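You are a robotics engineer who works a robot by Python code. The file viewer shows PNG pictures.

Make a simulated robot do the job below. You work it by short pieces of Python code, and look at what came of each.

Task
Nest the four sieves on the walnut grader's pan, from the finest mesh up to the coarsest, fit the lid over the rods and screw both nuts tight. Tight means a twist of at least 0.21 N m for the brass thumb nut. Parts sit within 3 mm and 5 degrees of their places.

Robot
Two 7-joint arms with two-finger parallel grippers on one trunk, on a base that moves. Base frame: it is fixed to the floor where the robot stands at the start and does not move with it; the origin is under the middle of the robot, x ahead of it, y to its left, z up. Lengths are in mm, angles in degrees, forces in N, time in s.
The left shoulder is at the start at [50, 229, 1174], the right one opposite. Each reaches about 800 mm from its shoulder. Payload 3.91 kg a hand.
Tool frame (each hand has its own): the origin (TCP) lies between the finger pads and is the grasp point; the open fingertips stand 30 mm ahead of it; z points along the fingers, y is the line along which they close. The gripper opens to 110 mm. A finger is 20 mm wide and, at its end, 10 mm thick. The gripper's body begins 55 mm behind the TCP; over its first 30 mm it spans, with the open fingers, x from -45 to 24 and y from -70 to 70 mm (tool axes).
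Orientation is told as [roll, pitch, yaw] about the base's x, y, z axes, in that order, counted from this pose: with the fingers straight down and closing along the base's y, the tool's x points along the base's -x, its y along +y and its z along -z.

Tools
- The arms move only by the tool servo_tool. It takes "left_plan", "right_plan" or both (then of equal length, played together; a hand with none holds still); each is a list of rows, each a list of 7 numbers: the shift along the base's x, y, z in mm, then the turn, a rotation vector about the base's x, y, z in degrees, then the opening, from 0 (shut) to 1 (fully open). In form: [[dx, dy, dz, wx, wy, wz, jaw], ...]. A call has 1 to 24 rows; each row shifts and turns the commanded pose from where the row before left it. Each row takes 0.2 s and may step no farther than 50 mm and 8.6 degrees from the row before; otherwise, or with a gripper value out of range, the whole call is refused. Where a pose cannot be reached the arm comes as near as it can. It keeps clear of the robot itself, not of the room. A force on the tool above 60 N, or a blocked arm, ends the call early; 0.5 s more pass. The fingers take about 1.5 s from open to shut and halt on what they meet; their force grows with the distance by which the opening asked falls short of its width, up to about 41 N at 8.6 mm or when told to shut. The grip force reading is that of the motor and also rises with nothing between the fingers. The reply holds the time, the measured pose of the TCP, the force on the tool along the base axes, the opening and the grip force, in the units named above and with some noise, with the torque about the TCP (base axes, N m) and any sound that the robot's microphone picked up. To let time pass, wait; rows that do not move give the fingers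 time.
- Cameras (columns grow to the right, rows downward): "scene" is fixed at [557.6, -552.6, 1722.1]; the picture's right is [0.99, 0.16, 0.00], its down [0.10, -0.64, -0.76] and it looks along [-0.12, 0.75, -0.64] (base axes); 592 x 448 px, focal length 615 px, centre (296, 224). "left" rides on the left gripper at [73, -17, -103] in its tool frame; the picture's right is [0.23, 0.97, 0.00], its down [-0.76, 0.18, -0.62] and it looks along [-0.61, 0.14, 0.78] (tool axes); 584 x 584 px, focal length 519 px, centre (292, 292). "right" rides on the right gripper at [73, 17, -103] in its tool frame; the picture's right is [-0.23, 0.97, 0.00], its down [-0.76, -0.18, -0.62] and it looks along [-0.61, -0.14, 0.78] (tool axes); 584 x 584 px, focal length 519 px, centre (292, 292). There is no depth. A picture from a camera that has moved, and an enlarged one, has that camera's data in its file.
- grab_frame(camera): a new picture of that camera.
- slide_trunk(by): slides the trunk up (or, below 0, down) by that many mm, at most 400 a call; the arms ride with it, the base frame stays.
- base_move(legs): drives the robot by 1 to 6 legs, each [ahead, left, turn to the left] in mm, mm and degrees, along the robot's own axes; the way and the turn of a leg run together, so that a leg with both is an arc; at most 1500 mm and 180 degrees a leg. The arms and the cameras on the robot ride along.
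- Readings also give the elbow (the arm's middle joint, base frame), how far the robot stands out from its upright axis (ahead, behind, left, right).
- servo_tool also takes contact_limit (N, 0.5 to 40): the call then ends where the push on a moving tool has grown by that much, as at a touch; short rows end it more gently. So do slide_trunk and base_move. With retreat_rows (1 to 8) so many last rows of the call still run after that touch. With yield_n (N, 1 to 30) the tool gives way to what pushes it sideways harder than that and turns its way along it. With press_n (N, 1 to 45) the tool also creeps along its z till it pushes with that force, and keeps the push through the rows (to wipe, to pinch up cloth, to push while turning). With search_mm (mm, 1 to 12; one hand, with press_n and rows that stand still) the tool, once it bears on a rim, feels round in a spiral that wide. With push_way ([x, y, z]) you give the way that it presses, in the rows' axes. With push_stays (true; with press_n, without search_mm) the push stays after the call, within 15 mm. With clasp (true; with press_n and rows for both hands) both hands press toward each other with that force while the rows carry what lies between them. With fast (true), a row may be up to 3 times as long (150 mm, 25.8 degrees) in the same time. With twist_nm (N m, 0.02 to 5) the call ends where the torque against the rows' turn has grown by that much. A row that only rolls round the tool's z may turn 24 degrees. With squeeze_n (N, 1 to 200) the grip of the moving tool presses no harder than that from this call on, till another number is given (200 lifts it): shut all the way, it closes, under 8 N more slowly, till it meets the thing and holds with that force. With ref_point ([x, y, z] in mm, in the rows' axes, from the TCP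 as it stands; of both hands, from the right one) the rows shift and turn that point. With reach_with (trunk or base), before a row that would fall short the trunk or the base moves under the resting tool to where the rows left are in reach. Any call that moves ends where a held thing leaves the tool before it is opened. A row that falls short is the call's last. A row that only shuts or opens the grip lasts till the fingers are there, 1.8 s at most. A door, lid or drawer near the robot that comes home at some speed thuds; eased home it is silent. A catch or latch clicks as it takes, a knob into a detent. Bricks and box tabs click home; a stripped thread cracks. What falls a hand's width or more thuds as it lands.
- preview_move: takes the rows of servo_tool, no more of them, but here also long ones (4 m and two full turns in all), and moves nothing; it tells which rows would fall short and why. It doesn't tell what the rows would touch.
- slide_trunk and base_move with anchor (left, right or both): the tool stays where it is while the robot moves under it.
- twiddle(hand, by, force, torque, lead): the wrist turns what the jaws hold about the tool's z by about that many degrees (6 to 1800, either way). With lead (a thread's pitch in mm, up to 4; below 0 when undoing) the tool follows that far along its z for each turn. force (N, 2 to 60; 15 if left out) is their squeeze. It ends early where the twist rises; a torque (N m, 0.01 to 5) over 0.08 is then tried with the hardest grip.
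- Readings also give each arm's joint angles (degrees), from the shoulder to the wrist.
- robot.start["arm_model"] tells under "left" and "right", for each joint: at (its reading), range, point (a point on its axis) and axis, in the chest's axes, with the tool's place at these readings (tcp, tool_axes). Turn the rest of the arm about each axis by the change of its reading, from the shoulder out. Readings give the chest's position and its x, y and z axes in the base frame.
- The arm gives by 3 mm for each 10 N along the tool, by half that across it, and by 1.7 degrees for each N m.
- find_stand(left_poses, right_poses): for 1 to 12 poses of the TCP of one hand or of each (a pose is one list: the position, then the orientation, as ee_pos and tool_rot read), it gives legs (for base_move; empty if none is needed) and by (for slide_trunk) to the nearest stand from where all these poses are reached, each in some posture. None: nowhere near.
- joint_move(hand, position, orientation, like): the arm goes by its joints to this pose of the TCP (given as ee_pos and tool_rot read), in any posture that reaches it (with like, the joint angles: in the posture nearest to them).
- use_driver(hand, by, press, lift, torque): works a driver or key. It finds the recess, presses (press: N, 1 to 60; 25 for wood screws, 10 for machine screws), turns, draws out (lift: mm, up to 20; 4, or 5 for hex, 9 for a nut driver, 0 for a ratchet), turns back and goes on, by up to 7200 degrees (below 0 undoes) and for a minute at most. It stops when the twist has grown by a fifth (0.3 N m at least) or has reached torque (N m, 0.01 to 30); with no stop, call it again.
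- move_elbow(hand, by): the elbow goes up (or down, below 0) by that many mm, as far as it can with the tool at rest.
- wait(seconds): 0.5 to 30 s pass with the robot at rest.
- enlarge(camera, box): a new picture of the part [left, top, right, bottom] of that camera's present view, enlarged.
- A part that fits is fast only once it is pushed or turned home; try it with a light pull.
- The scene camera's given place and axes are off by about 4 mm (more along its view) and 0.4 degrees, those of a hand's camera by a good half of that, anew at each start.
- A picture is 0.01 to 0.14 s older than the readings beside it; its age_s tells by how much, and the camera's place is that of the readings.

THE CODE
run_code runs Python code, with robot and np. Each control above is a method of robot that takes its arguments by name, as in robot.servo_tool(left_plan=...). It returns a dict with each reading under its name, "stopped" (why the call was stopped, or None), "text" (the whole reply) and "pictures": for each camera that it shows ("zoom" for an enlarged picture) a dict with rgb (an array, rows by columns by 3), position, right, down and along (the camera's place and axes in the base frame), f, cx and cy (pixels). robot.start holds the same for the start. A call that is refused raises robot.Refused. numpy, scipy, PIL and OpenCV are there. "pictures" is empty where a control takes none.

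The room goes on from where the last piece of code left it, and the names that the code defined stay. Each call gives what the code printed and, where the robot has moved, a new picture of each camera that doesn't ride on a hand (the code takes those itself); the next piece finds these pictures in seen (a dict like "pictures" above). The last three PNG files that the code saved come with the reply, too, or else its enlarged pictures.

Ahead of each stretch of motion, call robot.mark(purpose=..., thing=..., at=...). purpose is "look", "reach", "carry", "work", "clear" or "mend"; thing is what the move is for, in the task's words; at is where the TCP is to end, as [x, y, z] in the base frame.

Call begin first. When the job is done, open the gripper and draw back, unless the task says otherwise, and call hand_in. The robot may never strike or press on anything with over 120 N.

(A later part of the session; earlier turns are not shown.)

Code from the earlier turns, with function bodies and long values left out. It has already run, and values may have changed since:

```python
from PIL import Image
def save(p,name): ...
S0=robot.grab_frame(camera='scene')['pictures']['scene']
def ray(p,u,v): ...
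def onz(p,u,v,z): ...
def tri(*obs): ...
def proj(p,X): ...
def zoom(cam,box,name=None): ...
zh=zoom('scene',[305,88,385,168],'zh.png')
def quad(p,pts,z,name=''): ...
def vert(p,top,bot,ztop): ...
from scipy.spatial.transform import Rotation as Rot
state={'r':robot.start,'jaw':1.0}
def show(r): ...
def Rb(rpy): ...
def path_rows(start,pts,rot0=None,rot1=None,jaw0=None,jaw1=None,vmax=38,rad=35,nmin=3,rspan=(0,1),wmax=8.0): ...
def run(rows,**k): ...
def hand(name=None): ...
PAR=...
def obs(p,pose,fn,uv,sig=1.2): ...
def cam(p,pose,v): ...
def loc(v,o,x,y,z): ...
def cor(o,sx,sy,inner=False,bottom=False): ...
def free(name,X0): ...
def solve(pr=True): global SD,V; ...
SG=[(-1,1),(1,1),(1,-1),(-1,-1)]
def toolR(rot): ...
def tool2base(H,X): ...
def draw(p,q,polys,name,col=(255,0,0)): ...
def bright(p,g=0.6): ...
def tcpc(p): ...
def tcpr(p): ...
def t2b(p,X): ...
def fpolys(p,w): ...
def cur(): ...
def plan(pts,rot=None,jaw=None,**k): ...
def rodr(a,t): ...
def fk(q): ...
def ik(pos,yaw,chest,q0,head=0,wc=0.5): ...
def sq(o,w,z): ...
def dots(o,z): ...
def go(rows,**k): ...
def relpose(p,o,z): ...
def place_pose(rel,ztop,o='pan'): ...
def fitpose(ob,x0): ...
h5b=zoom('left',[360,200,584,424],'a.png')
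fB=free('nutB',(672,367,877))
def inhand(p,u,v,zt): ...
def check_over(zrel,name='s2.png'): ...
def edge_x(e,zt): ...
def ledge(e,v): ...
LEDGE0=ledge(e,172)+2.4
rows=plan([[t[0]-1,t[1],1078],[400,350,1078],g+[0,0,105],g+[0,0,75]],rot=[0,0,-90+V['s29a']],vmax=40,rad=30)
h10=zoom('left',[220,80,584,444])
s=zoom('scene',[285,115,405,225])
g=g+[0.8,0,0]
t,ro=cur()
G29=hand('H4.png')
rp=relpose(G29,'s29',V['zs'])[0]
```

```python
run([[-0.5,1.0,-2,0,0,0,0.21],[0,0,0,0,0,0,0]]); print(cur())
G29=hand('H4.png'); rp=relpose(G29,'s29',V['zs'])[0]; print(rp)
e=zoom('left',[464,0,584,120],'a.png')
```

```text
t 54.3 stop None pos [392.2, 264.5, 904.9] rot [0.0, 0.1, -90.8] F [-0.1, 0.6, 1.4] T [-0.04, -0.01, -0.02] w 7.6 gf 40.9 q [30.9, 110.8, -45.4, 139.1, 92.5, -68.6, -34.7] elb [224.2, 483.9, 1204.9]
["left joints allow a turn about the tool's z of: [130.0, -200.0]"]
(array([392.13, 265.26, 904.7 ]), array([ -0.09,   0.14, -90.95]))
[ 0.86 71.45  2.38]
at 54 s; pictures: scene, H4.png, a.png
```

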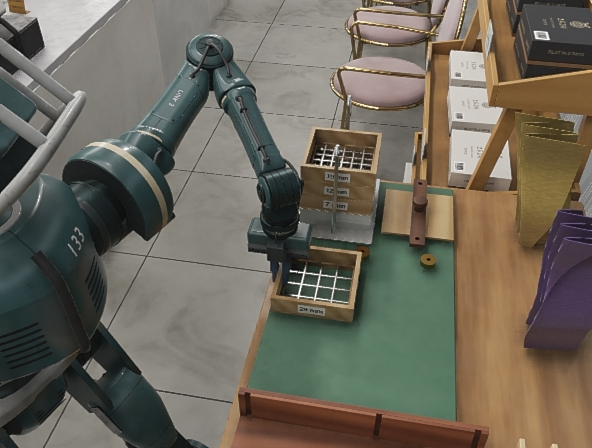

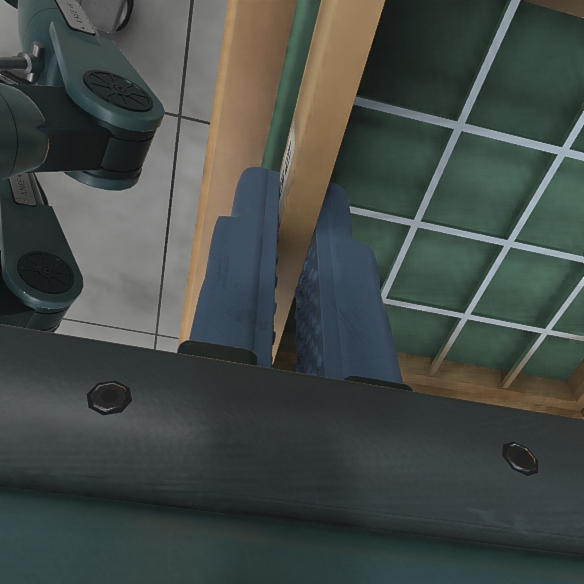

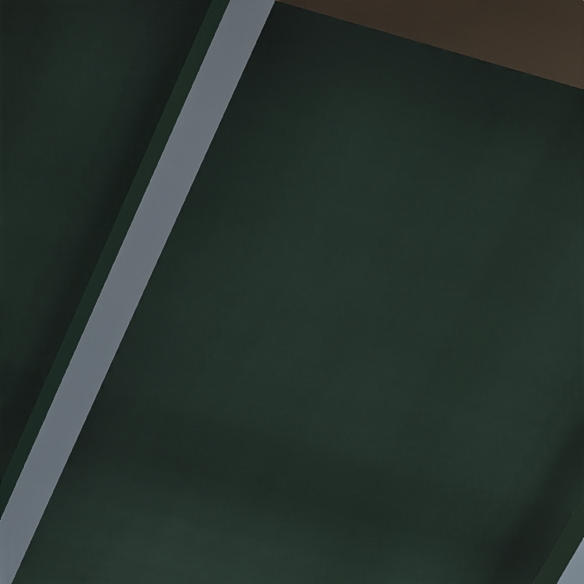

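```python
rx=ledge(e,89)-LEDGE0; print(rx)
rel=(np.array([rx,71,2.1]),np.linalg.inv(toolR([0,0,-90])))
pp,pr=place_pose(rel,V['zp']+144); pp=pp+[0.4,0,0]; print(pp,pr)
t,ro=cur()
rows=plan([[t[0]+2,t[1],975],[540,290,1090],[540,pp[1],1090],[pp[0],pp[1],1090],pp+[0,0,13]],rot=pr,vmax=32,rad=45); print(len(rows))
robot.mark(purpose='carry',thing='29 mm sieve',at=list(map(float,pp)))
go(rows); print(cur())
s6=check_over(2.1); H9=hand('H9.png')
```

```text
0.9095068126241443
[ 405.85  519.82 1055.36] [  0.     0.   -91.01]
22
t 59.1 stop None pos [405.0, 519.8, 1067.6] rot [-0.1, -0.3, -90.9] F [0.0, -0.4, -1.0] T [0.0, 0.12, -0.01] w 7.5 gf 41.1 q [54.7, 129.2, -54.2, 96.8, 112.4, -94.1, -95.0] elb [107.7, 478.9, 1230.4]
["left joints allow a turn about the tool's z of: [80.0, -280.0]"]
(array([ 403.95,  519.63, 1067.77]), array([  0.02,  -0.36, -91.08]))
[[146.1, 70.5], [162.0, 81.8], [507.4, 103.6], [486.3, 111.6], [477.9, 304.6], [458.3, 290.8], [83.0, 264.9], [107.3, 255.7]]
at 59 s; pictures: scene, s2.png, H9.png
```

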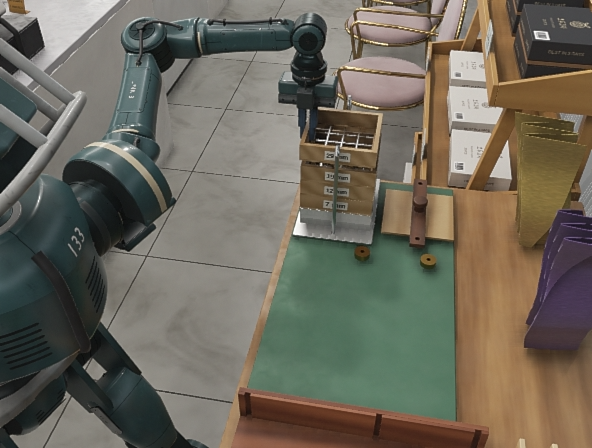

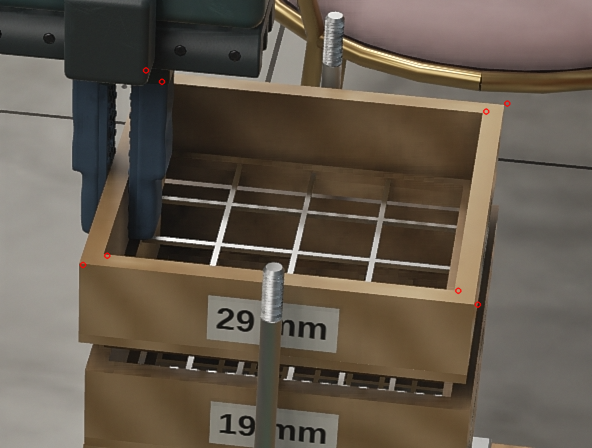

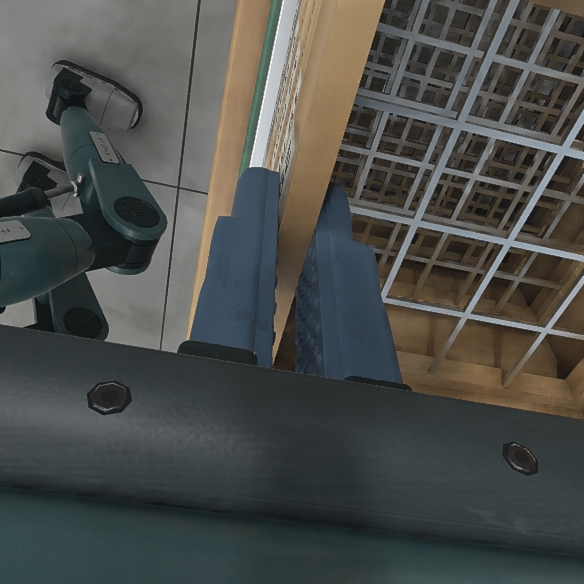

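```python
r=run([[1.0,0.2,-2,0,0,0,0]]+[[0,0,-3.1,0,0,0,0]]*3+[[0,0,-1.2,0,0,0,0],[0,0,-0.6,0,0,0,0]],contact_limit=6); print(cur())
s6=check_over(2.1)
zlid=zoom('scene',[370,174,470,250],'s4.png')
znA=zoom('scene',[345,222,444,297],'a.png')
```

```text
t 60.6 stop None pos [407.2, 519.7, 1055.9] rot [0.1, 0.0, -91.0] F [-1.9, -2.3, 0.9] T [0.14, 0.11, 0.03] w 7.5 gf 41.1 q [55.1, 128.6, -56.1, 97.3, 111.5, -92.3, -94.8] elb [107.2, 483.3, 1226.7]
["left joints allow a turn about the tool's z of: [80.0, -290.0]"]
(array([ 407.35,  521.08, 1057.03]), array([  0.01,  -0.01, -90.92]))
[[145.6, 72.8], [161.5, 84.2], [505.0, 106.1], [484.0, 114.2], [475.5, 308.1], [456.0, 294.3], [82.9, 268.3], [107.0, 259.0]]
at 61 s; pictures: scene, s2.png, s4.png, a.png
```

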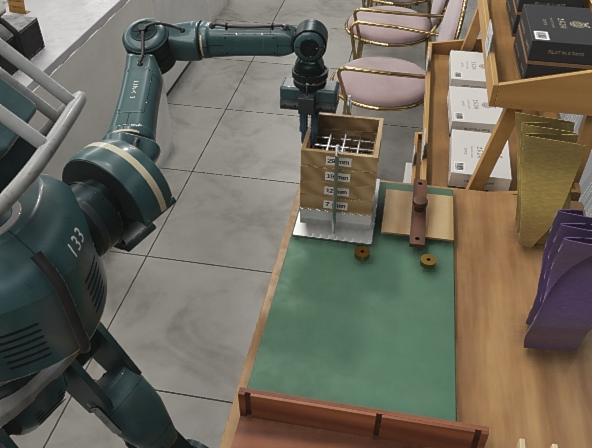

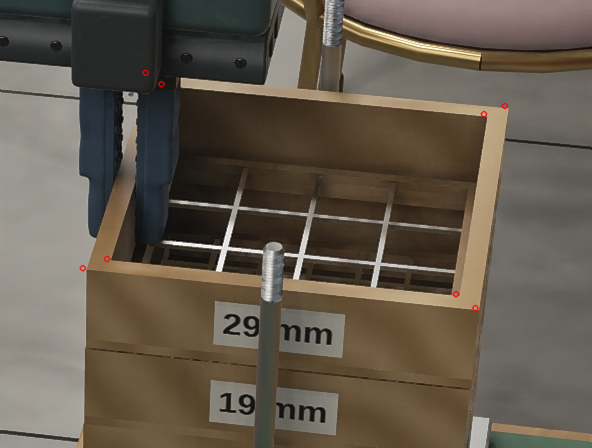

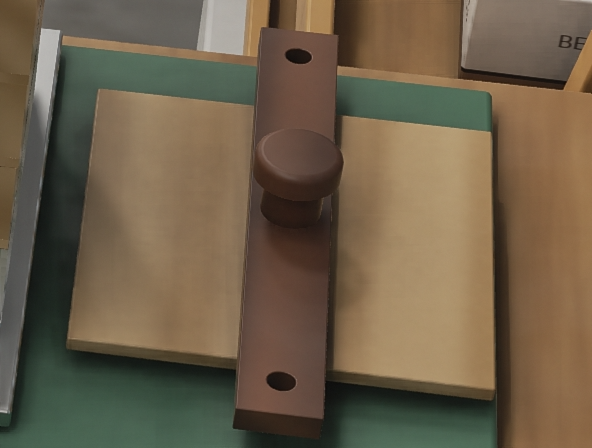

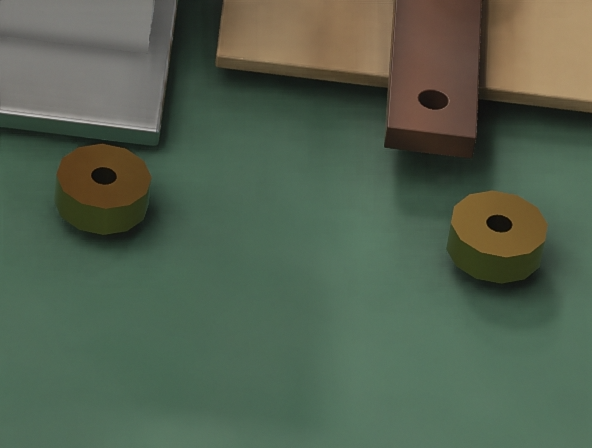

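```python
cl=cam(zlid,'S',V); c5=cam(h5b,'P5',V); cn=cam(znA,'S',V)
print('plate corner',tri((cl,67,339),(c5,459,65)))
print('bar corner',tri((cl,236,409),(c5,500,211)))
for z in (872,874): quad(cl,[(98,89),(492,132),(495,390),(67,339)],z,'plate')
print(vert(cl,(495,390),(494,401),873),vert(cl,(236,409),(234,428),885))
for z in (884,886): quad(cl,[(261,27),(337,36),(323,419),(236,409)],z,'bar'); print(onz(cl,298.5,56,z),onz(cl,281,381,z),'hole d',np.linalg.norm(onz(cl,266,380,z)-onz(cl,296,383,z)))
for z in (910,914,918): print('knob',onz(cl,299,156,z),np.linalg.norm(onz(cl,254,160,z)-onz(cl,343,165,z)),'neck',np.linalg.norm(onz(cl,261,205,890)-onz(cl,322,209,890)))
print('nutA',onz(cn,104,175.5,877.3),np.linalg.norm(onz(cn,57,172,877)-onz(cn,152,179,877)),vert(cn,(106,208),(105,235),877.3))
print('nutB',onz(cn,499,223.5,877.3),np.linalg.norm(onz(cn,451,220,877)-onz(cn,548,229,877)),'hole',np.linalg.norm(onz(cn,486,222,877)-onz(cn,512,225,877)))
ch_=cam(zh,'S',V)
def at_xy(c,u,v,xy):
    o,d=ray(c,u,v); t=((np.array(xy)-o[:2])@d[:2])/(d[:2]@d[:2]); return o+t*d
r1=loc(V,'pan',0,-96,0)[:2]; r2=loc(V,'pan',0,96,0)[:2]; print(r1,r2)
print(at_xy(ch_,255,321,r1),at_xy(ch_,252,375,r1),at_xy(ch_,322,45,r2),at_xy(ch_,319,96,r2))
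c0=cam(S0,'S',V)
for y in (670,700): 
    o,d=ray(c0,490,105); print('shelf corner',o+d*(y-o[1])/d[1])
print('bags',onz(c0,519,247,858),onz(c0,524,345,858))
```

```text
plate corner (array([584.34, 443.11, 879.06]), [12.3, 12.3])
bar corner (array([633.37, 403.3 , 881.18]), [0.0, 0.0])
plate c [650.36 515.06 872.  ] sides [149.81 150.25 149.69 150.16] ang [-1.08 -1.27 -1.12 -1.22]
plate c [650.13 512.55 874.  ] sides [149.46 149.9  149.33 149.81] ang [-1.08 -1.27 -1.12 -1.22]
[723.82 437.27 867.96] [633.34 398.89 876.26]
bar c [649.98 512.69 884.  ] sides [ 29.31 225.17  29.52 226.04] ang [-2.3  -1.06 -0.59 -1.12]
[652.13 609.25 884.  ] [648.13 417.21 884.  ] hole d 10.281532595903071
bar c [649.76 510.15 886.  ] sides [ 29.24 224.63  29.45 225.5 ] ang [-2.3  -1.06 -0.59 -1.12]
[651.9  606.47 886.  ] [647.91 414.89 886.  ] hole d 10.25693825057616
knob [649.95 511.89 910.  ] 31.794130170799736 neck 21.98372527464847
knob [649.49 506.65 914.  ] 31.63713939855969 neck 21.98372527464847
knob [649.03 501.4  918.  ] 31.480148626319625 neck 21.98372527464847
nutA [540.06 367.91 877.3 ] 31.9101487943656 [542.55 352.11 864.93]
nutB [671.34 365.85 877.3 ] 31.786312067937576 hole 8.519951777589071
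[474.76 423.49] [478.16 615.46]
[ 474.67  423.48 1087.17] [ 474.6   423.47 1065.55] [ 478.43  615.47 1087.28] [ 478.51  615.48 1065.67]
shelf corner [ 775.45  670.   1062.99]
shelf corner [ 780.85  700.   1046.83]
bags [859.26 455.23 858.  ] [839.85 193.39 858.  ]
at 61 s; pictures: none, as the robot has not moved
```

```python
run([[-1.2,-0.4,-0.8,0,0,0,0],[0,0,0,0,0,0,0.21]])
t,ro=cur(); print(t)
LID=np.array([650.3,515.1]); g=np.r_[LID,907.5]
robot.mark(purpose='reach',thing='lid',at=list(map(float,g)))
rows=plan([[t[0],t[1],1115],[LID[0]-5,LID[1],1115],[LID[0],LID[1],1010]],rot=[0,0,-91.15],jaw=0.47,vmax=38,rad=28,rspan=(0.2,0.9)); print(len(rows))
go(rows); print(cur())
H11=hand('H9.png'); h11=zoom('left',[150,60,510,420],'a.png')
s=zoom('scene',[220,20,480,260],'s2.png')
print(robot.preview_move(left_plan=plan([g],vmax=22))['text'])
```

```text
t 61.3 stop None pos [405.1, 520.9, 1053.8] rot [0.0, 0.1, -91.0] F [-0.4, 0.5, 0.1] T [0.0, 0.05, -0.02] w 23.5 gf 0.0 q [55.4, 129.0, -56.6, 98.0, 111.4, -91.9, -94.7] elb [105.7, 482.3, 1222.7]
["left joints allow a turn about the tool's z of: [80.0, -280.0]"]
[ 402.96  519.97 1053.55]
13
t 64.6 stop None pos [652.0, 517.0, 1011.3] rot [0.3, -0.4, -90.9] F [0.4, -0.1, 0.8] T [0.02, 0.02, -0.03] w 52.0 gf 0.0 q [-53.4, 120.0, 20.3, 29.4, 130.8, -88.6, -112.2] elb [378.2, 392.8, 1194.0]
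["left joints allow a turn about the tool's z of: [60.0, -290.0]"]
(array([ 651.42,  516.61, 1012.09]), array([  0.27,  -0.33, -90.9 ]))
every row is in reach
at 65 s; pictures: scene, H9.png, a.png, s2.png
```

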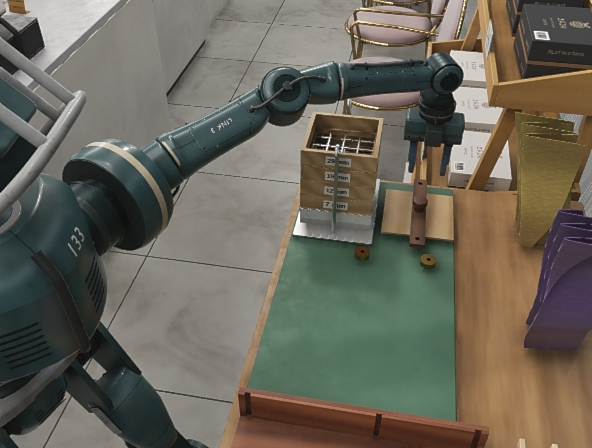

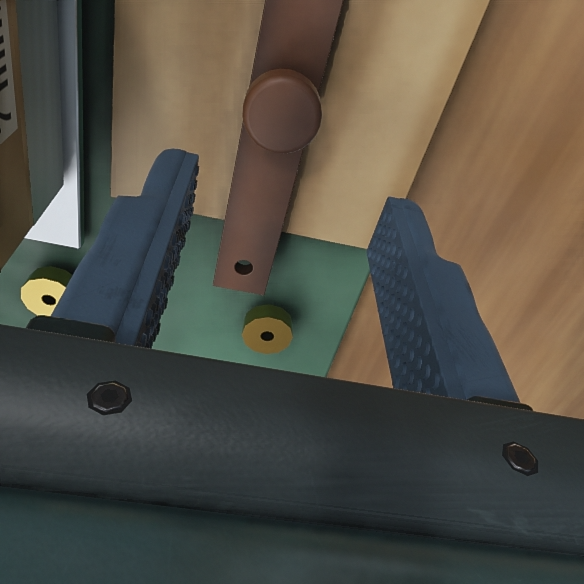

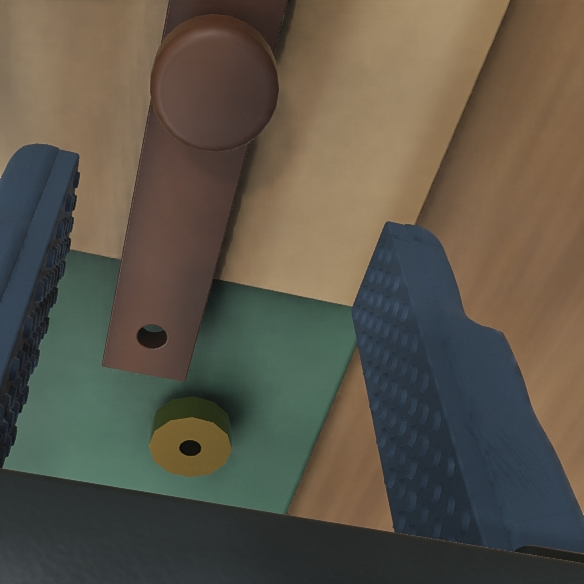

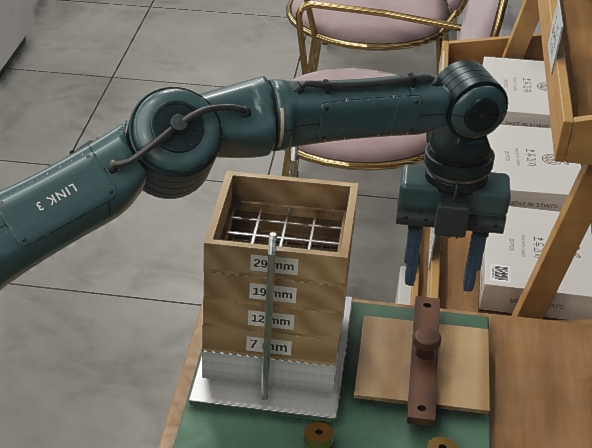

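```python
obs(h11,'P11',fB,(190,448),1.2); obs(H11,'P11',free('nutA',(0,0,0)),(49,300),1.0)
obs(znA,'S',fB,(499,223.5),1.0); obs(znA,'S',free('nutA',(0,0,0)),(104,175.5),1.0)
PAR.update(lidx=(650,30),lidy=(515,30),lida=(-1.1,3),zbar=(882,10),zpl=(872,10),hl=(96,3),bl=(113,3),bw=(15,2),zk=(907,10))
def lf(x,y,z): return lambda v: loc(v,'lid',*[(eval(a,{},v) if isinstance(a,str) else a) for a in (x,y,z)])
for (sx,sy),uv,ub in zip(SG,[(98,89),(492,132),(495,390),(67,339)],[(261,27),(337,35),(323,419),(236,409)]):
    obs(zlid,'S',lf(75*sx,75*sy,'zpl'),uv); obs(zlid,'S',lf('%d*bw'%sx,'%d*bl'%sy,'zbar'),ub,1.5)
obs(zlid,'S',lf(0,'hl','zbar'),(298.5,56)); obs(zlid,'S',lf(0,'-hl','zbar'),(281,381)); obs(zlid,'S',lf(0,0,'zk'),(299,156),2)
obs(h11,'P11',lf(0,'-hl','zbar'),(152,336)); obs(h11,'P11',lf('-bw','-bl','zbar'),(103,366)); obs(h11,'P11',lf('bw','-bl','zbar'),(187,381)); obs(h11,'P11',lf(0,0,'zk'),(214,92),2.5)
obs(H11,'P11',lf(-75,-75,'zpl'),(111,197),1.0); obs(h5b,'P5',lf('-bw','-bl','zbar'),(500,211),2)
solve()
def follow(q,chest,Rc,pos,yaw,n=12):
    q=np.array(q,float);p0,R0,_=fk(q);pt=Rc.T@(np.array(pos)-chest);Rt=Rc.T@toolR([0,0,yaw]);rv=Rot.from_matrix(Rt@R0.T).as_rotvec()
    for s in np.linspace(0,1,n+1)[1:]:
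        for it in range(3):
            def e(q):
                p,R,_=fk(q);return np.r_[p0+(pt-p0)*s-p,Rot.from_matrix(Rot.from_rotvec(rv*s).as_matrix()@R0@R.T).as_rotvec(degrees=True)]
            e0=e(q);J=np.array([(e0-e(q+np.eye(7)[i]*1e-3))/1e-3 for i in range(7)]).T;q=q+np.linalg.pinv(J)@e0
    return q
def armpts(q,chest,Rc): return [Rc@p+chest for p in fk(q)[2]]
def segd(a,b,X):
    t=np.clip((X-a)@(b-a)/((b-a)@(b-a)),0,1);return np.linalg.norm(a+t*(b-a)-X)
r=state['r'];chest=np.array(r['chest position']);Rc=np.array(r['chest axes']).T
q=follow(r['left_joint angles'],chest,Rc,g,-91.15);P=armpts(q,chest,Rc);print(q,P[3],P[4],P[5])
ROD1=np.array([474.7,423.5,1087.2]);print([min(segd(P[3],P[4],X),segd(P[4],P[5],X)) for X in (ROD1,np.array([551,470,1053.]))])
```

```text
rms 0.4 bad []
zs=902.67±0.82, zp=909.76±0.99, hs=36.17±0.98, hp=38.91±0.61, W=74.90±0.10, Wi=66.83±0.10, s7x=468.29±0.37, s7y=106.77±0.44, s7a=-1.08±0.10, s12x=642.75±0.47, s12y=261.12±0.58, s12a=-1.16±0.13, s19x=639.43±0.51, s19y=92.12±0.55, s19a=-1.09±0.13, s29x=463.11±0.38, s29y=264.86±0.45, s29a=-1.07±0.12, panx=475.78±0.56, pany=519.02±0.72, pana=-0.97±0.16, ht0=1.31±0.38, hr0=-0.02±0.14, st0=-0.49±1.60, sr0=-0.19±0.07, ht1=0.03±0.42, hr1=-0.07±0.11, st1=-0.41±1.62, sr1=-0.11±0.08, ht2=1.48±0.66, hr2=-0.17±0.09, st2=4.13±1.45, sr2=-0.07±0.07, rodf0=473.99±0.79, rodf1=422.69±1.12, rodf2=869.45±1.42, nutA0=539.40±0.49, nutA1=367.80±0.57, nutA2=877.90±0.90, nutB0=670.60±0.54, nutB1=366.03±0.63, nutB2=877.68±0.91, lidx=649.50±0.56, lidy=515.40±0.59, lida=-1.09±0.11, zbar=882.32±0.87, zpl=872.02±0.89, hl=96.12±0.41, bl=112.86±0.37, bw=14.83±0.19, zk=907.80±1.16
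[ -63.73  116.09   21.83   37.02  133.39  -75.13 -110.28] [ 377.78  405.17 1161.21] [ 463.99  450.43 1149.88] [ 650.28  515.07 1097.5 ]
[np.float64(66.8422106858817), np.float64(71.58776777507008)]
at 65 s; pictures: none, as the robot has not moved
```

```python
g=np.array([V['lidx'],V['lidy'],908.0])
def clear_now(Xs):
    r=state['r'];P=armpts(np.array(r['left_joint angles']),np.array(r['chest position']),np.array(r['chest axes']).T)
    return [round(float(min(segd(P[3],P[4],np.array(X)),segd(P[4],P[5],np.array(X)))),1) for X in Xs]
go(plan([g+[0,0,30]],rot=[0,0,-90+V['lida']],vmax=25)); c=clear_now([ROD1]); print(cur(),c)
if c[0]>70:
    go(plan([g],rot=[0,0,-90+V['lida']],vmax=12)); t,ro=cur(); print(t,ro,clear_now([ROD1]))
    H12=hand('H9.png'); h12=zoom('left',[200,170,400,370],'a.png')
    print(relpose(H12,'lid',V['zk'])[0])
s=zoom('scene',[290,100,480,260],'s2.png')
```

```text
t 66.2 stop None pos [651.4, 513.0, 935.6] rot [-0.3, 0.0, -90.9] F [0.4, -0.4, -0.1] T [-0.01, 0.0, -0.01] w 52.0 gf 0.0 q [-58.6, 117.4, 17.9, 36.9, 133.9, -78.1, -109.9] elb [377.9, 403.0, 1175.9]
["left joints allow a turn about the tool's z of: [60.0, -290.0]"]
(array([649.91, 513.59, 935.67]), array([ -0.29,   0.11, -90.99])) [83.4]
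t 67.4 stop None pos [650.2, 516.4, 907.5] rot [0.2, 0.0, -91.5] F [0.6, -0.6, 0.1] T [0.01, 0.01, 0.03] w 52.0 gf 0.0 q [-62.8, 116.4, 19.5, 37.3, 134.9, -74.5, -110.9] elb [376.0, 405.8, 1164.8]
["left joints allow a turn about the tool's z of: [60.0, -290.0]"]
[649.76 516.94 908.16] [  0.22   0.16 -91.45] [68.2]
[-1.55 -0.22  0.35]
at 67 s; pictures: scene, H9.png, a.png, s2.png
```

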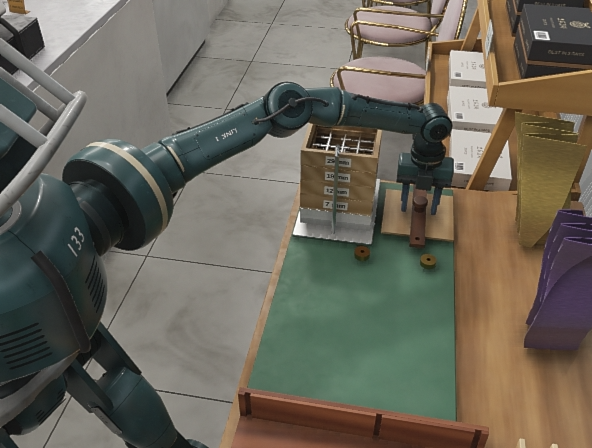

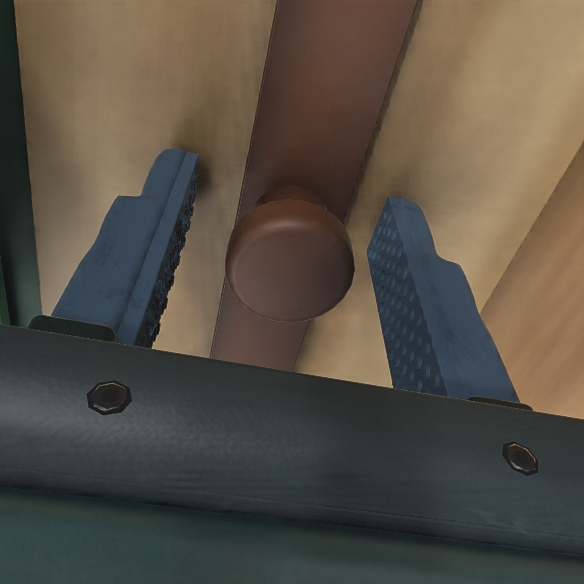

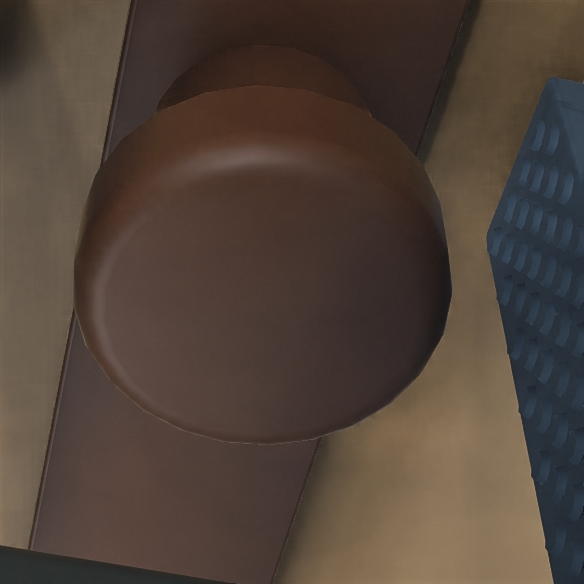

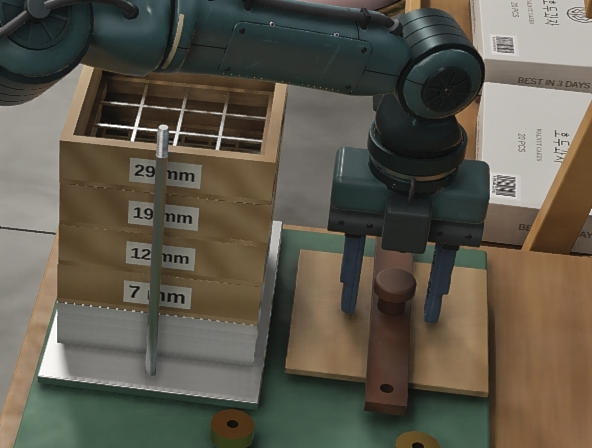

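```python
run([[0,-0.8,0,0,0,0.2,0.47],[0,0,0,0,0,0,0]]); print(cur())
GL=hand('H9.png'); gl=zoom('left',[200,170,400,370]); relL=relpose(GL,'lid',V['zbar']); print(relL[0])
def circ(c,r,R=np.eye(3),n=36): return [np.array(c)+R@np.array([r*np.cos(a),r*np.sin(a),0]) for a in np.linspace(0,2*np.pi,n+1)]
s=zoom('scene',[370,174,470,250]); draw(s,cam(s,'S',V),[[loc(V,'lid',sx*75,sy*75,V['zpl'])] for sx,sy in SG]+[[loc(V,'lid',0,-96,V['zbar'])]],'s2.png')
if 27<state['r']['left_grip_width']<34:
    robot.mark(purpose='carry',thing='lid',at=[476,519,1095])
    r=robot.slide_trunk(by=50); state['r']=r; show(r); print(cur())
    GL2=hand('a.png')
    rows=plan([[648,500,1125],[570,V['pany'],1146],[V['panx'],V['pany']+0.8,1146],[V['panx'],V['pany']+0.8,1131]],rot=[0,0,-91.05],vmax=28,rad=30)
    print(len(rows),robot.preview_move(left_plan=rows)['text'])
```

```text
t 68.2 stop None pos [650.8, 515.9, 908.0] rot [0.2, 0.1, -90.8] F [0.4, -0.1, -0.1] T [-0.01, 0.04, -0.05] w 30.6 gf 40.7 q [-62.4, 116.4, 19.3, 37.6, 134.7, -74.5, -110.2] elb [379.2, 403.8, 1166.0]
["left joints allow a turn about the tool's z of: [60.0, -290.0]"]
(array([649.27, 516.  , 909.  ]), array([  0.29,   0.07, -90.99]))
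[-0.63  0.11 26.68]
t 69.4 stop None pos [648.4, 515.2, 958.4] rot [0.1, 0.1, -90.8] F [-0.5, 1.0, -1.9] T [0.0, 0.0, 0.0] w 30.6 gf 41.1 q [-61.6, 116.9, 16.9, 37.9, 136.5, -74.1, -110.5] elb [377.0, 404.4, 1215.5]
(array([648.64, 515.66, 958.98]), array([  0.1 ,   0.04, -90.98]))
15 every row is in reach
at 69 s; pictures: scene, H9.png, s2.png, a.png
```

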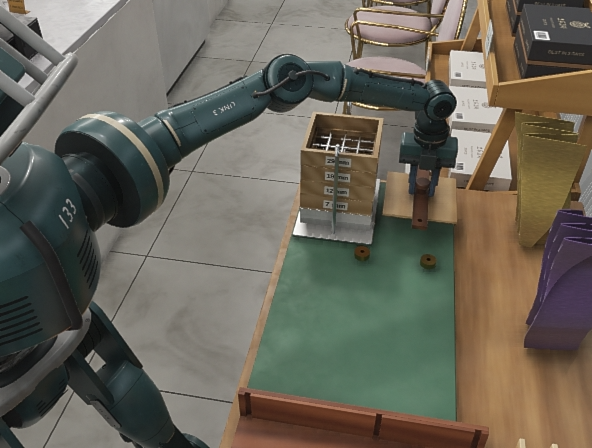

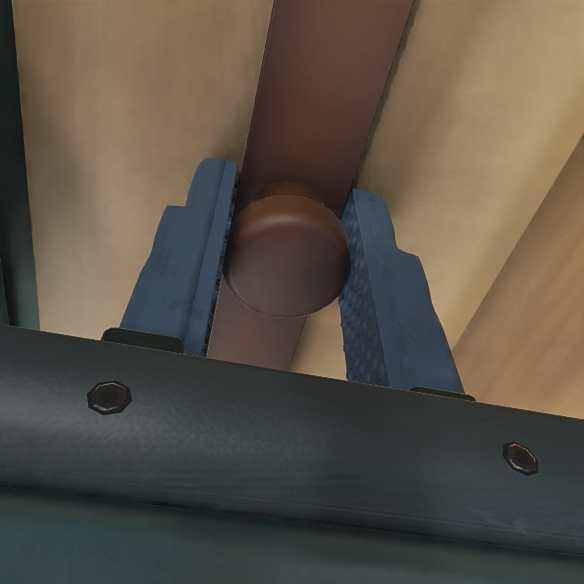

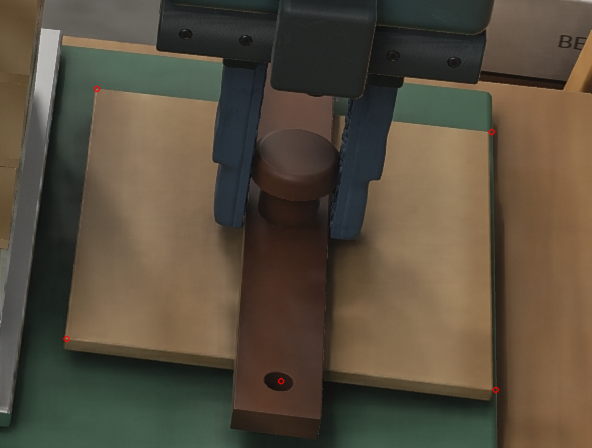

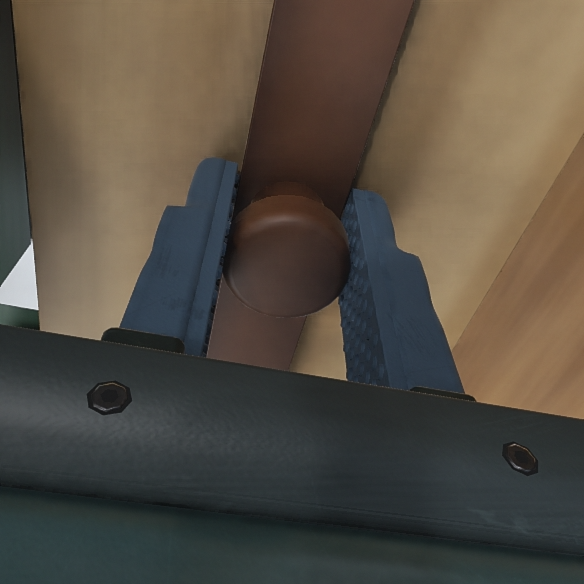

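```python
go(rows); print(cur())
def lidcheck(name='s2.png',n2='s4.png'):
    t,ro=cur(); zb_=t[2]-26.5; c0=cam(S0,'S',V)
    uv=proj(c0,loc(V,'pan',0,0,zb_-5)); s=zoom('scene',[int(uv[0]-58),int(uv[1]-42),int(uv[0]+58),int(uv[1]+46)])
    D=[[loc(V,'pan',sx*75,sy*75,zb_-10.2)] for sx,sy in SG]+[[loc(V,'pan',0,sy*96,zb_)] for sy in(1,-1)]+[[loc(V,'pan',sx*14.9,-113,zb_)] for sx in(1,-1)]+[[loc(V,'pan',0,-96,1087.6)]]
    draw(s,cam(s,'S',V),D,name); print([proj(cam(s,'S',V),d[0]).round(1).tolist() for d in D])
    c=proj(cam(s,'S',V),D[5][0]); im=Image.open(name).crop((int(c[0]-90),int(c[1]-40),int(c[0]+90),int(c[1]+110))).resize((720,600),Image.BICUBIC); im.save(n2); print(int(c[0]-90),int(c[1]-40))
    return s
s7_=lidcheck(); H13=hand('a.png')
```

```text
t 72.9 stop None pos [475.5, 521.4, 1129.4] rot [0.1, 0.1, -90.8] F [0.0, 0.5, -2.1] T [0.04, -0.04, -0.01] w 30.6 gf 40.7 q [36.8, 120.4, -39.4, 82.9, 113.5, -94.1, -95.5] elb [181.4, 479.2, 1288.3]
["left joints allow a turn about the tool's z of: [80.0, -290.0]"]
(array([ 475.65,  521.63, 1130.57]), array([  0.11,   0.13, -90.98]))
[[136.7, 117.0], [503.7, 149.5], [474.3, 348.1], [72.7, 309.0], [326.0, 86.2], [265.6, 335.0], [300.7, 364.2], [218.5, 356.1], [263.6, 373.3]]
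175 295
at 73 s; pictures: scene, s2.png, s4.png, a.png
```

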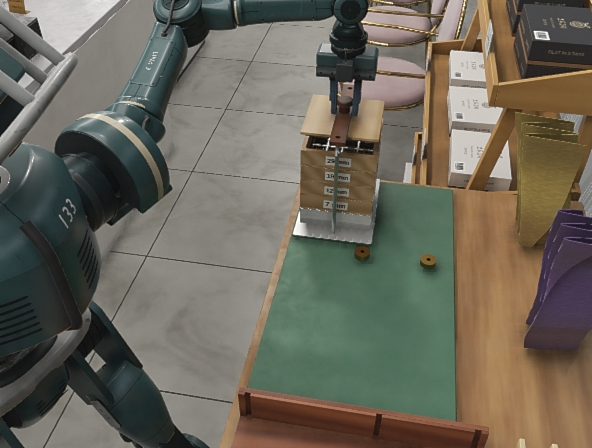

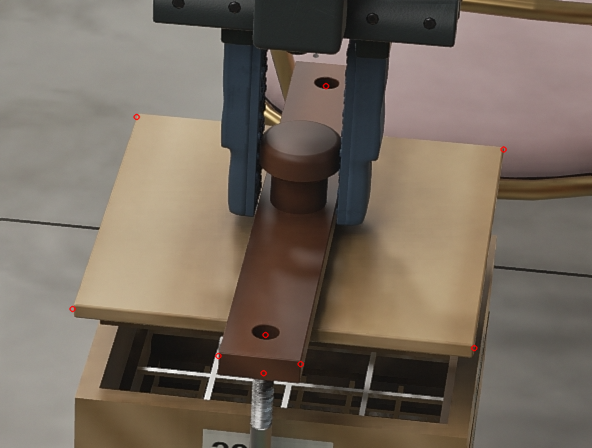

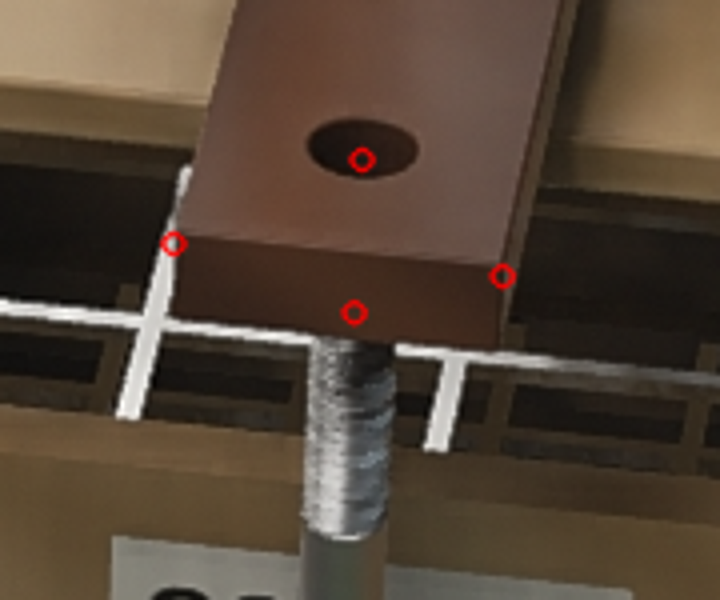

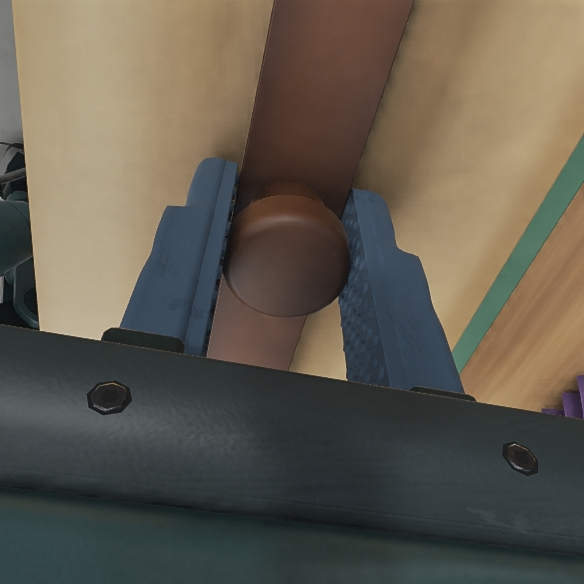

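```python
r=run([[0,-1.6,-2,0,0,0,0]]+[[0,0,-3,0,0,0,0]]*3+[[0,0,-4.4,0,0,0,0]]*5+[[0,0,-1.4,0,0,0,0],[0,0,-0.6,0,0,0,0]],contact_limit=5); print(cur())
s7_=lidcheck()
```

```text
t 75.5 stop stopped in row 11 (left hand): the force on the tool changed by as much as was asked; the commanded pose now lies on the row's line, as far along as the tool got pos [475.5, 519.8, 1097.7] rot [0.3, 0.2, -90.8] F [-1.0, 2.7, -1.5] T [0.01, -0.03, 0.04] w 30.6 gf 40.9 q [38.9, 119.5, -44.7, 86.0, 112.4, -89.7, -94.2] elb [178.4, 482.3, 1283.5]
["left joints allow a turn about the tool's z of: [80.0, -290.0]", "stopped in row 11 (left hand): the force on the tool changed by as much as was asked; the commanded pose now lies on the row's line, as far along as the tool got"]
(array([ 476.61,  519.45, 1099.44]), array([  0.18,   0.25, -90.87]))
[[140.5, 118.0], [501.7, 151.0], [472.2, 352.7], [77.4, 313.0], [326.9, 87.6], [267.0, 340.5], [301.4, 370.1], [220.7, 361.9], [268.7, 307.1]]
177 300
at 76 s; pictures: scene, s2.png, s4.png
```

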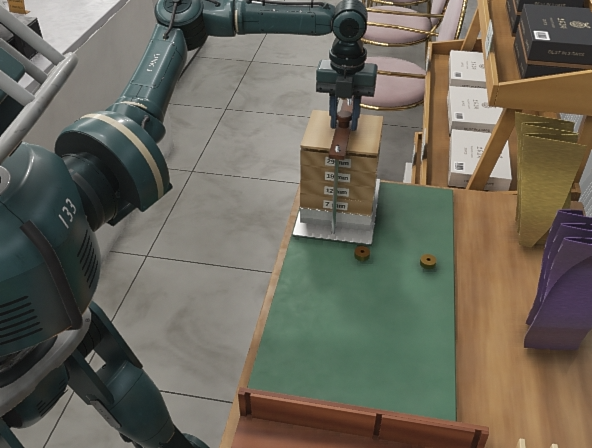

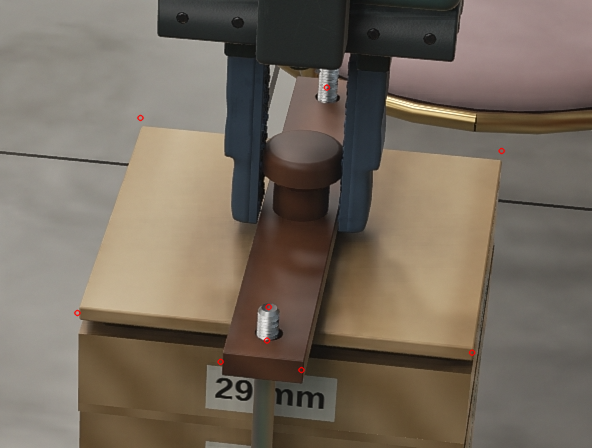

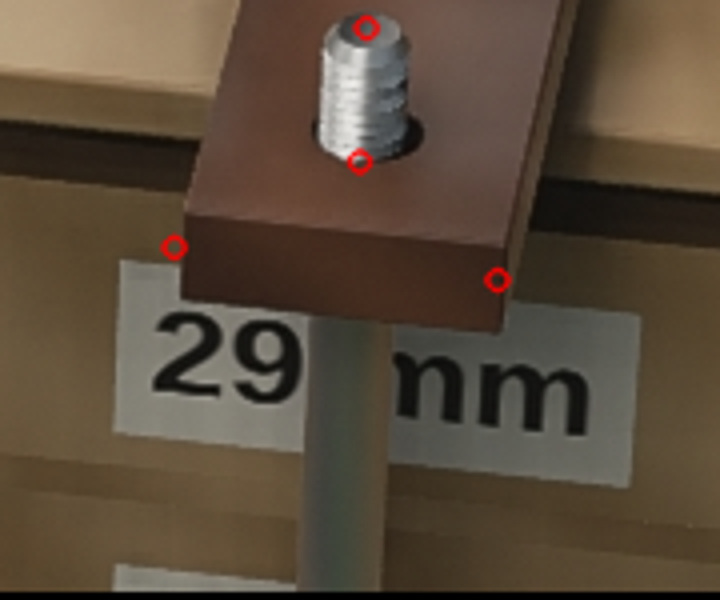

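```python
s=zoom('scene',[292,125,392,225]); 
D=sum([[[loc(V,'pan',sx*75,-75,V['zp']+36*k)] for sx in(1,-1)] for k in range(5)],[])
draw(bright(s,0.7),cam(s,'S',V),D,'s2.png')
sa=zoom('scene',[292,128,342,166]); draw(bright(sa,0.55),cam(sa,'S',V),D,'s4.png')
sb=zoom('scene',[340,110,400,166]); draw(bright(sb,0.55),cam(sb,'S',V),D+[[loc(V,'pan',75,75,V['zp']+144)]],'a.png')
c7=cam(s7_,'S',V)
xl=fitpose([(c7,(-75,75,0),(141,126)),(c7,(75,75,0),(501,159)),(c7,(75,-75,0),(474,346)),(c7,(-75,-75,0),(79,306)),(c7,(0,-96,10.2),(269,333)),(c7,(-14.9,-113,10.2),(223.3,353.5)),(c7,(14.9,-113,10.2),(303.5,361.5))],[476,519,1063,0,0,-1])
```

```text
pose [ 475.98  520.9  1061.01   -2.22    0.1    -0.85] rms 0.72
at 76 s; pictures: s2.png, s4.png, a.png
```

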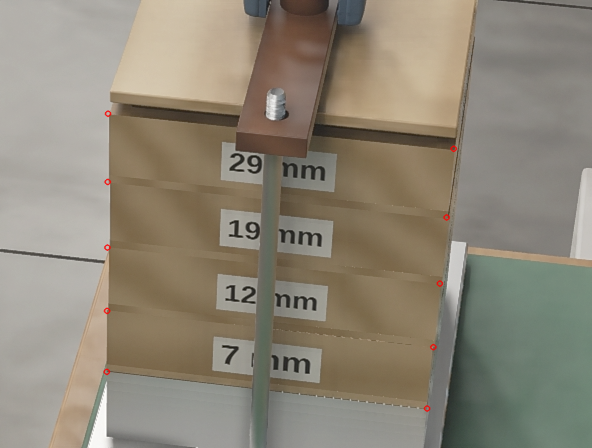

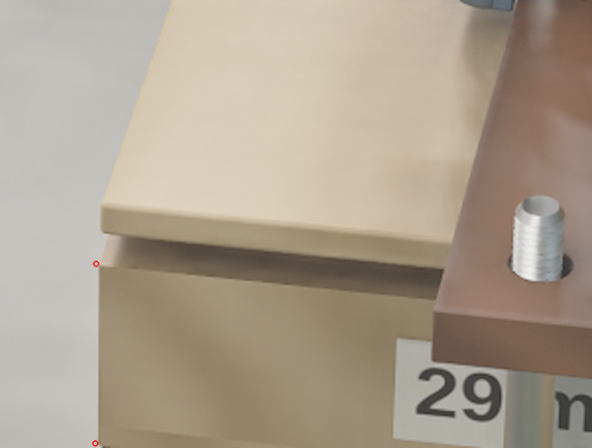

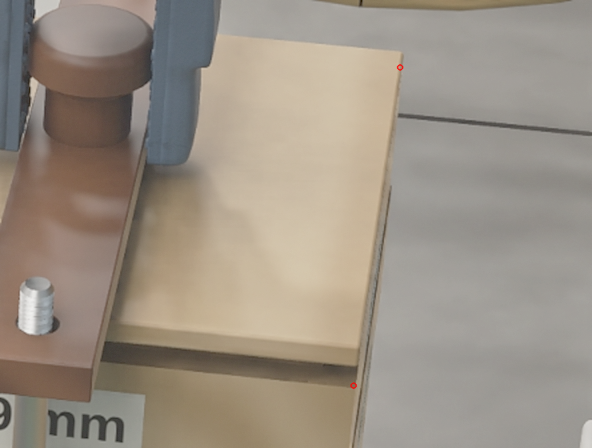

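```python
r=run([[-0.3,-1.2,0.3,0,0,0,0],[-0.1,-0.8,0,0,0,0,0],[0,0,-1.5,0,0,0,0],[0,0,-1.5,0,0,0,0],[0,0,-1.0,0,0,0,0]],contact_limit=9); print(cur())
s7_=lidcheck()
```

```text
t 76.7 stop None pos [475.2, 519.7, 1097.6] rot [0.3, 0.4, -90.9] F [1.9, 8.1, 4.1] T [0.0, 0.09, -0.1] w 30.6 gf 41.4 q [39.1, 119.6, -44.9, 86.3, 112.3, -89.5, -94.1] elb [178.4, 482.3, 1283.5]
["left joints allow a turn about the tool's z of: [80.0, -290.0]"]
(array([ 476.14,  519.11, 1098.43]), array([  0.33,   0.45, -90.91]))
[[140.5, 115.0], [501.5, 148.1], [471.9, 349.8], [77.4, 310.1], [326.8, 84.7], [266.9, 337.7], [301.3, 367.3], [220.6, 359.1], [268.7, 302.0]]
176 297
at 77 s; pictures: scene, s2.png, s4.png
```

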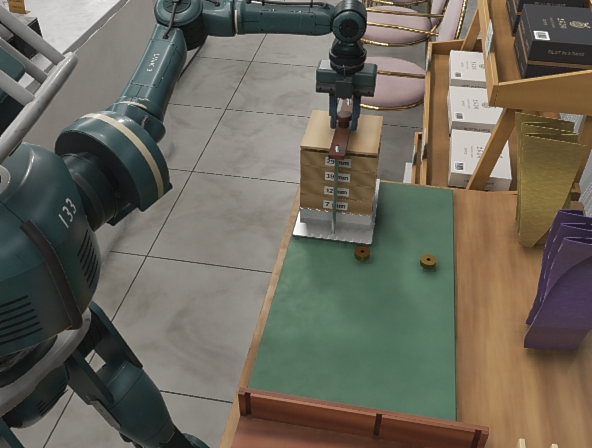

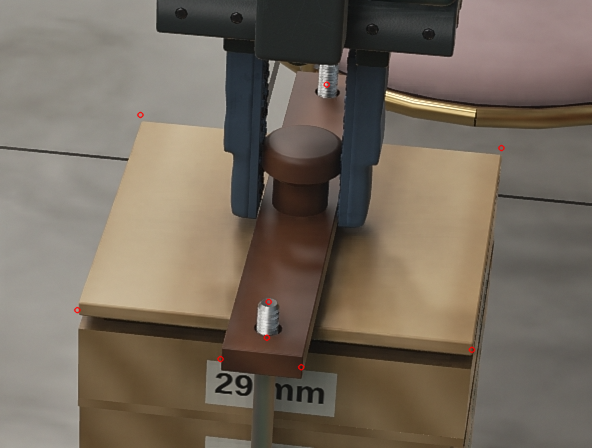

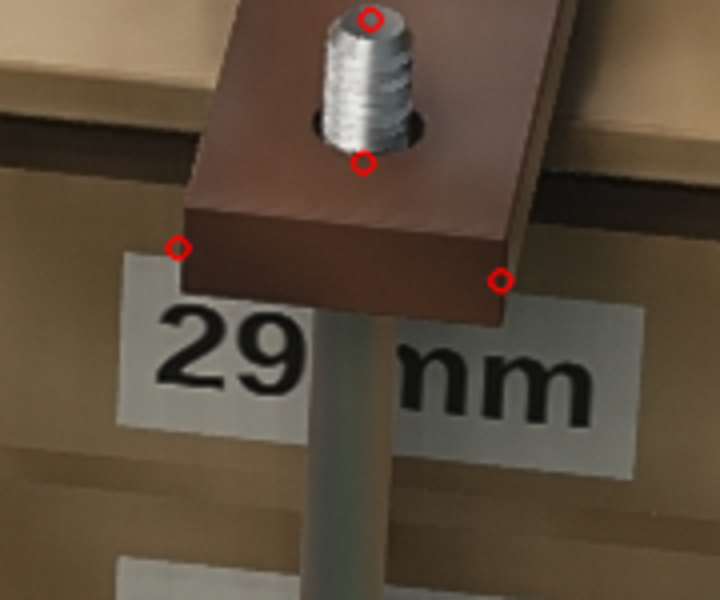

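```python
r=run([[0.2,1.6,0.5,0,0,0,0],[0.1,1.2,0,0,0,0,0],[0,0.9,0,0,0,0,0],[0,0,-0.5,0,0,0,0]]); print(cur())
s7_=lidcheck()
```

```text
t 77.6 stop None pos [476.9, 519.5, 1098.7] rot [0.3, 0.3, -91.0] F [2.0, 2.1, 4.3] T [0.05, 0.05, 0.02] w 30.6 gf 41.1 q [39.2, 119.6, -45.1, 86.1, 112.3, -89.4, -94.3] elb [177.1, 484.7, 1282.3]
["left joints allow a turn about the tool's z of: [80.0, -290.0]"]
(array([ 475.81,  519.32, 1098.19]), array([  0.31,   0.4 , -90.9 ]))
[[140.5, 115.5], [501.4, 148.6], [471.9, 350.4], [77.4, 310.7], [326.7, 85.2], [266.9, 338.3], [301.3, 367.9], [220.6, 359.6], [268.7, 302.0]]
176 298
at 78 s; pictures: scene, s2.png, s4.png
```

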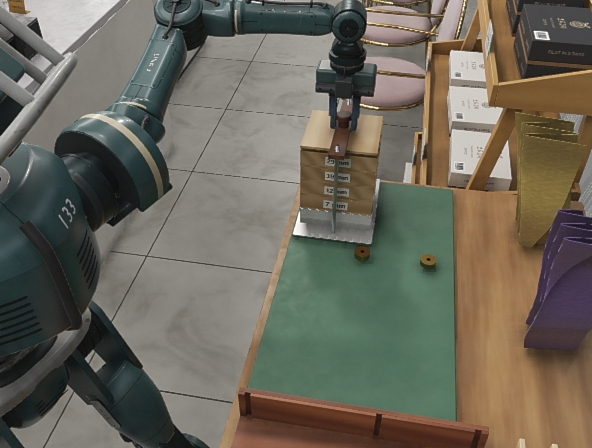

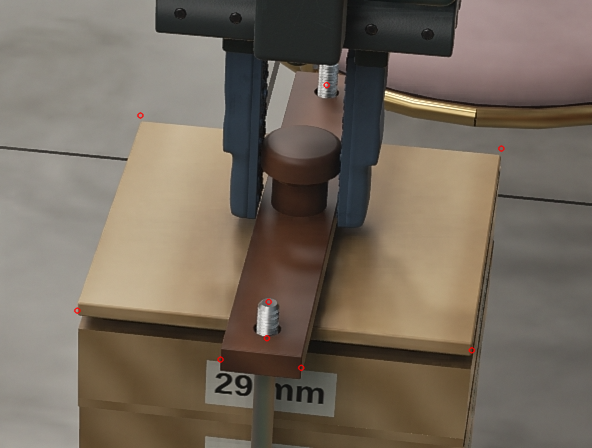

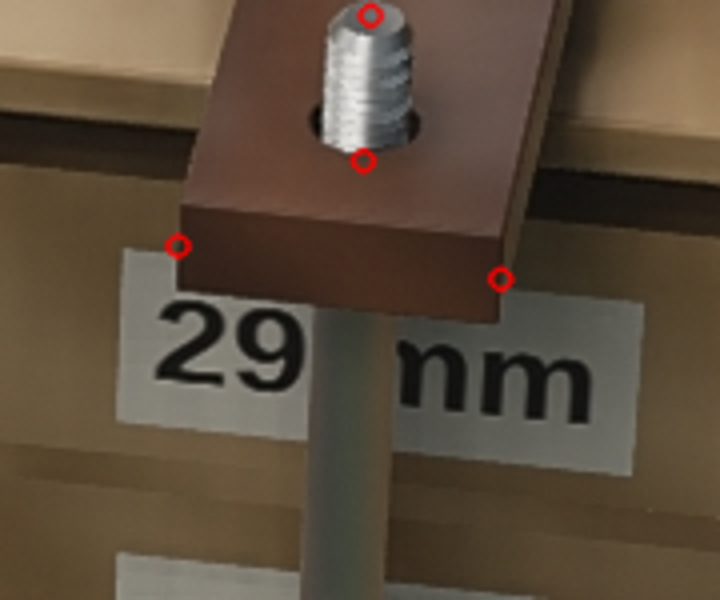

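```python
r=run([[0.5,1.4,0.3,0,0,0,0],[0.4,1.2,0,0,0,0,0],[0.2,1.0,0,0,0,0,0],[0,0.4,-0.3,0,0,0,0]]); print(cur())
s7_=lidcheck()
```

```text
t 78.5 stop None pos [477.3, 520.6, 1095.9] rot [0.3, -0.1, -90.9] F [-2.0, -5.4, 0.4] T [0.0, -0.03, 0.05] w 30.6 gf 41.5 q [39.3, 119.3, -45.5, 85.7, 112.4, -89.3, -94.7] elb [177.1, 482.6, 1279.0]
["left joints allow a turn about the tool's z of: [80.0, -290.0]"]
(array([ 475.61,  521.3 , 1096.54]), array([  0.21,   0.03, -91.07]))
[[140.4, 114.0], [501.0, 147.1], [471.5, 349.1], [77.4, 309.3], [326.5, 83.7], [266.7, 337.0], [301.1, 366.6], [220.4, 358.4], [268.7, 297.0]]
176 296
at 79 s; pictures: scene, s2.png, s4.png
```

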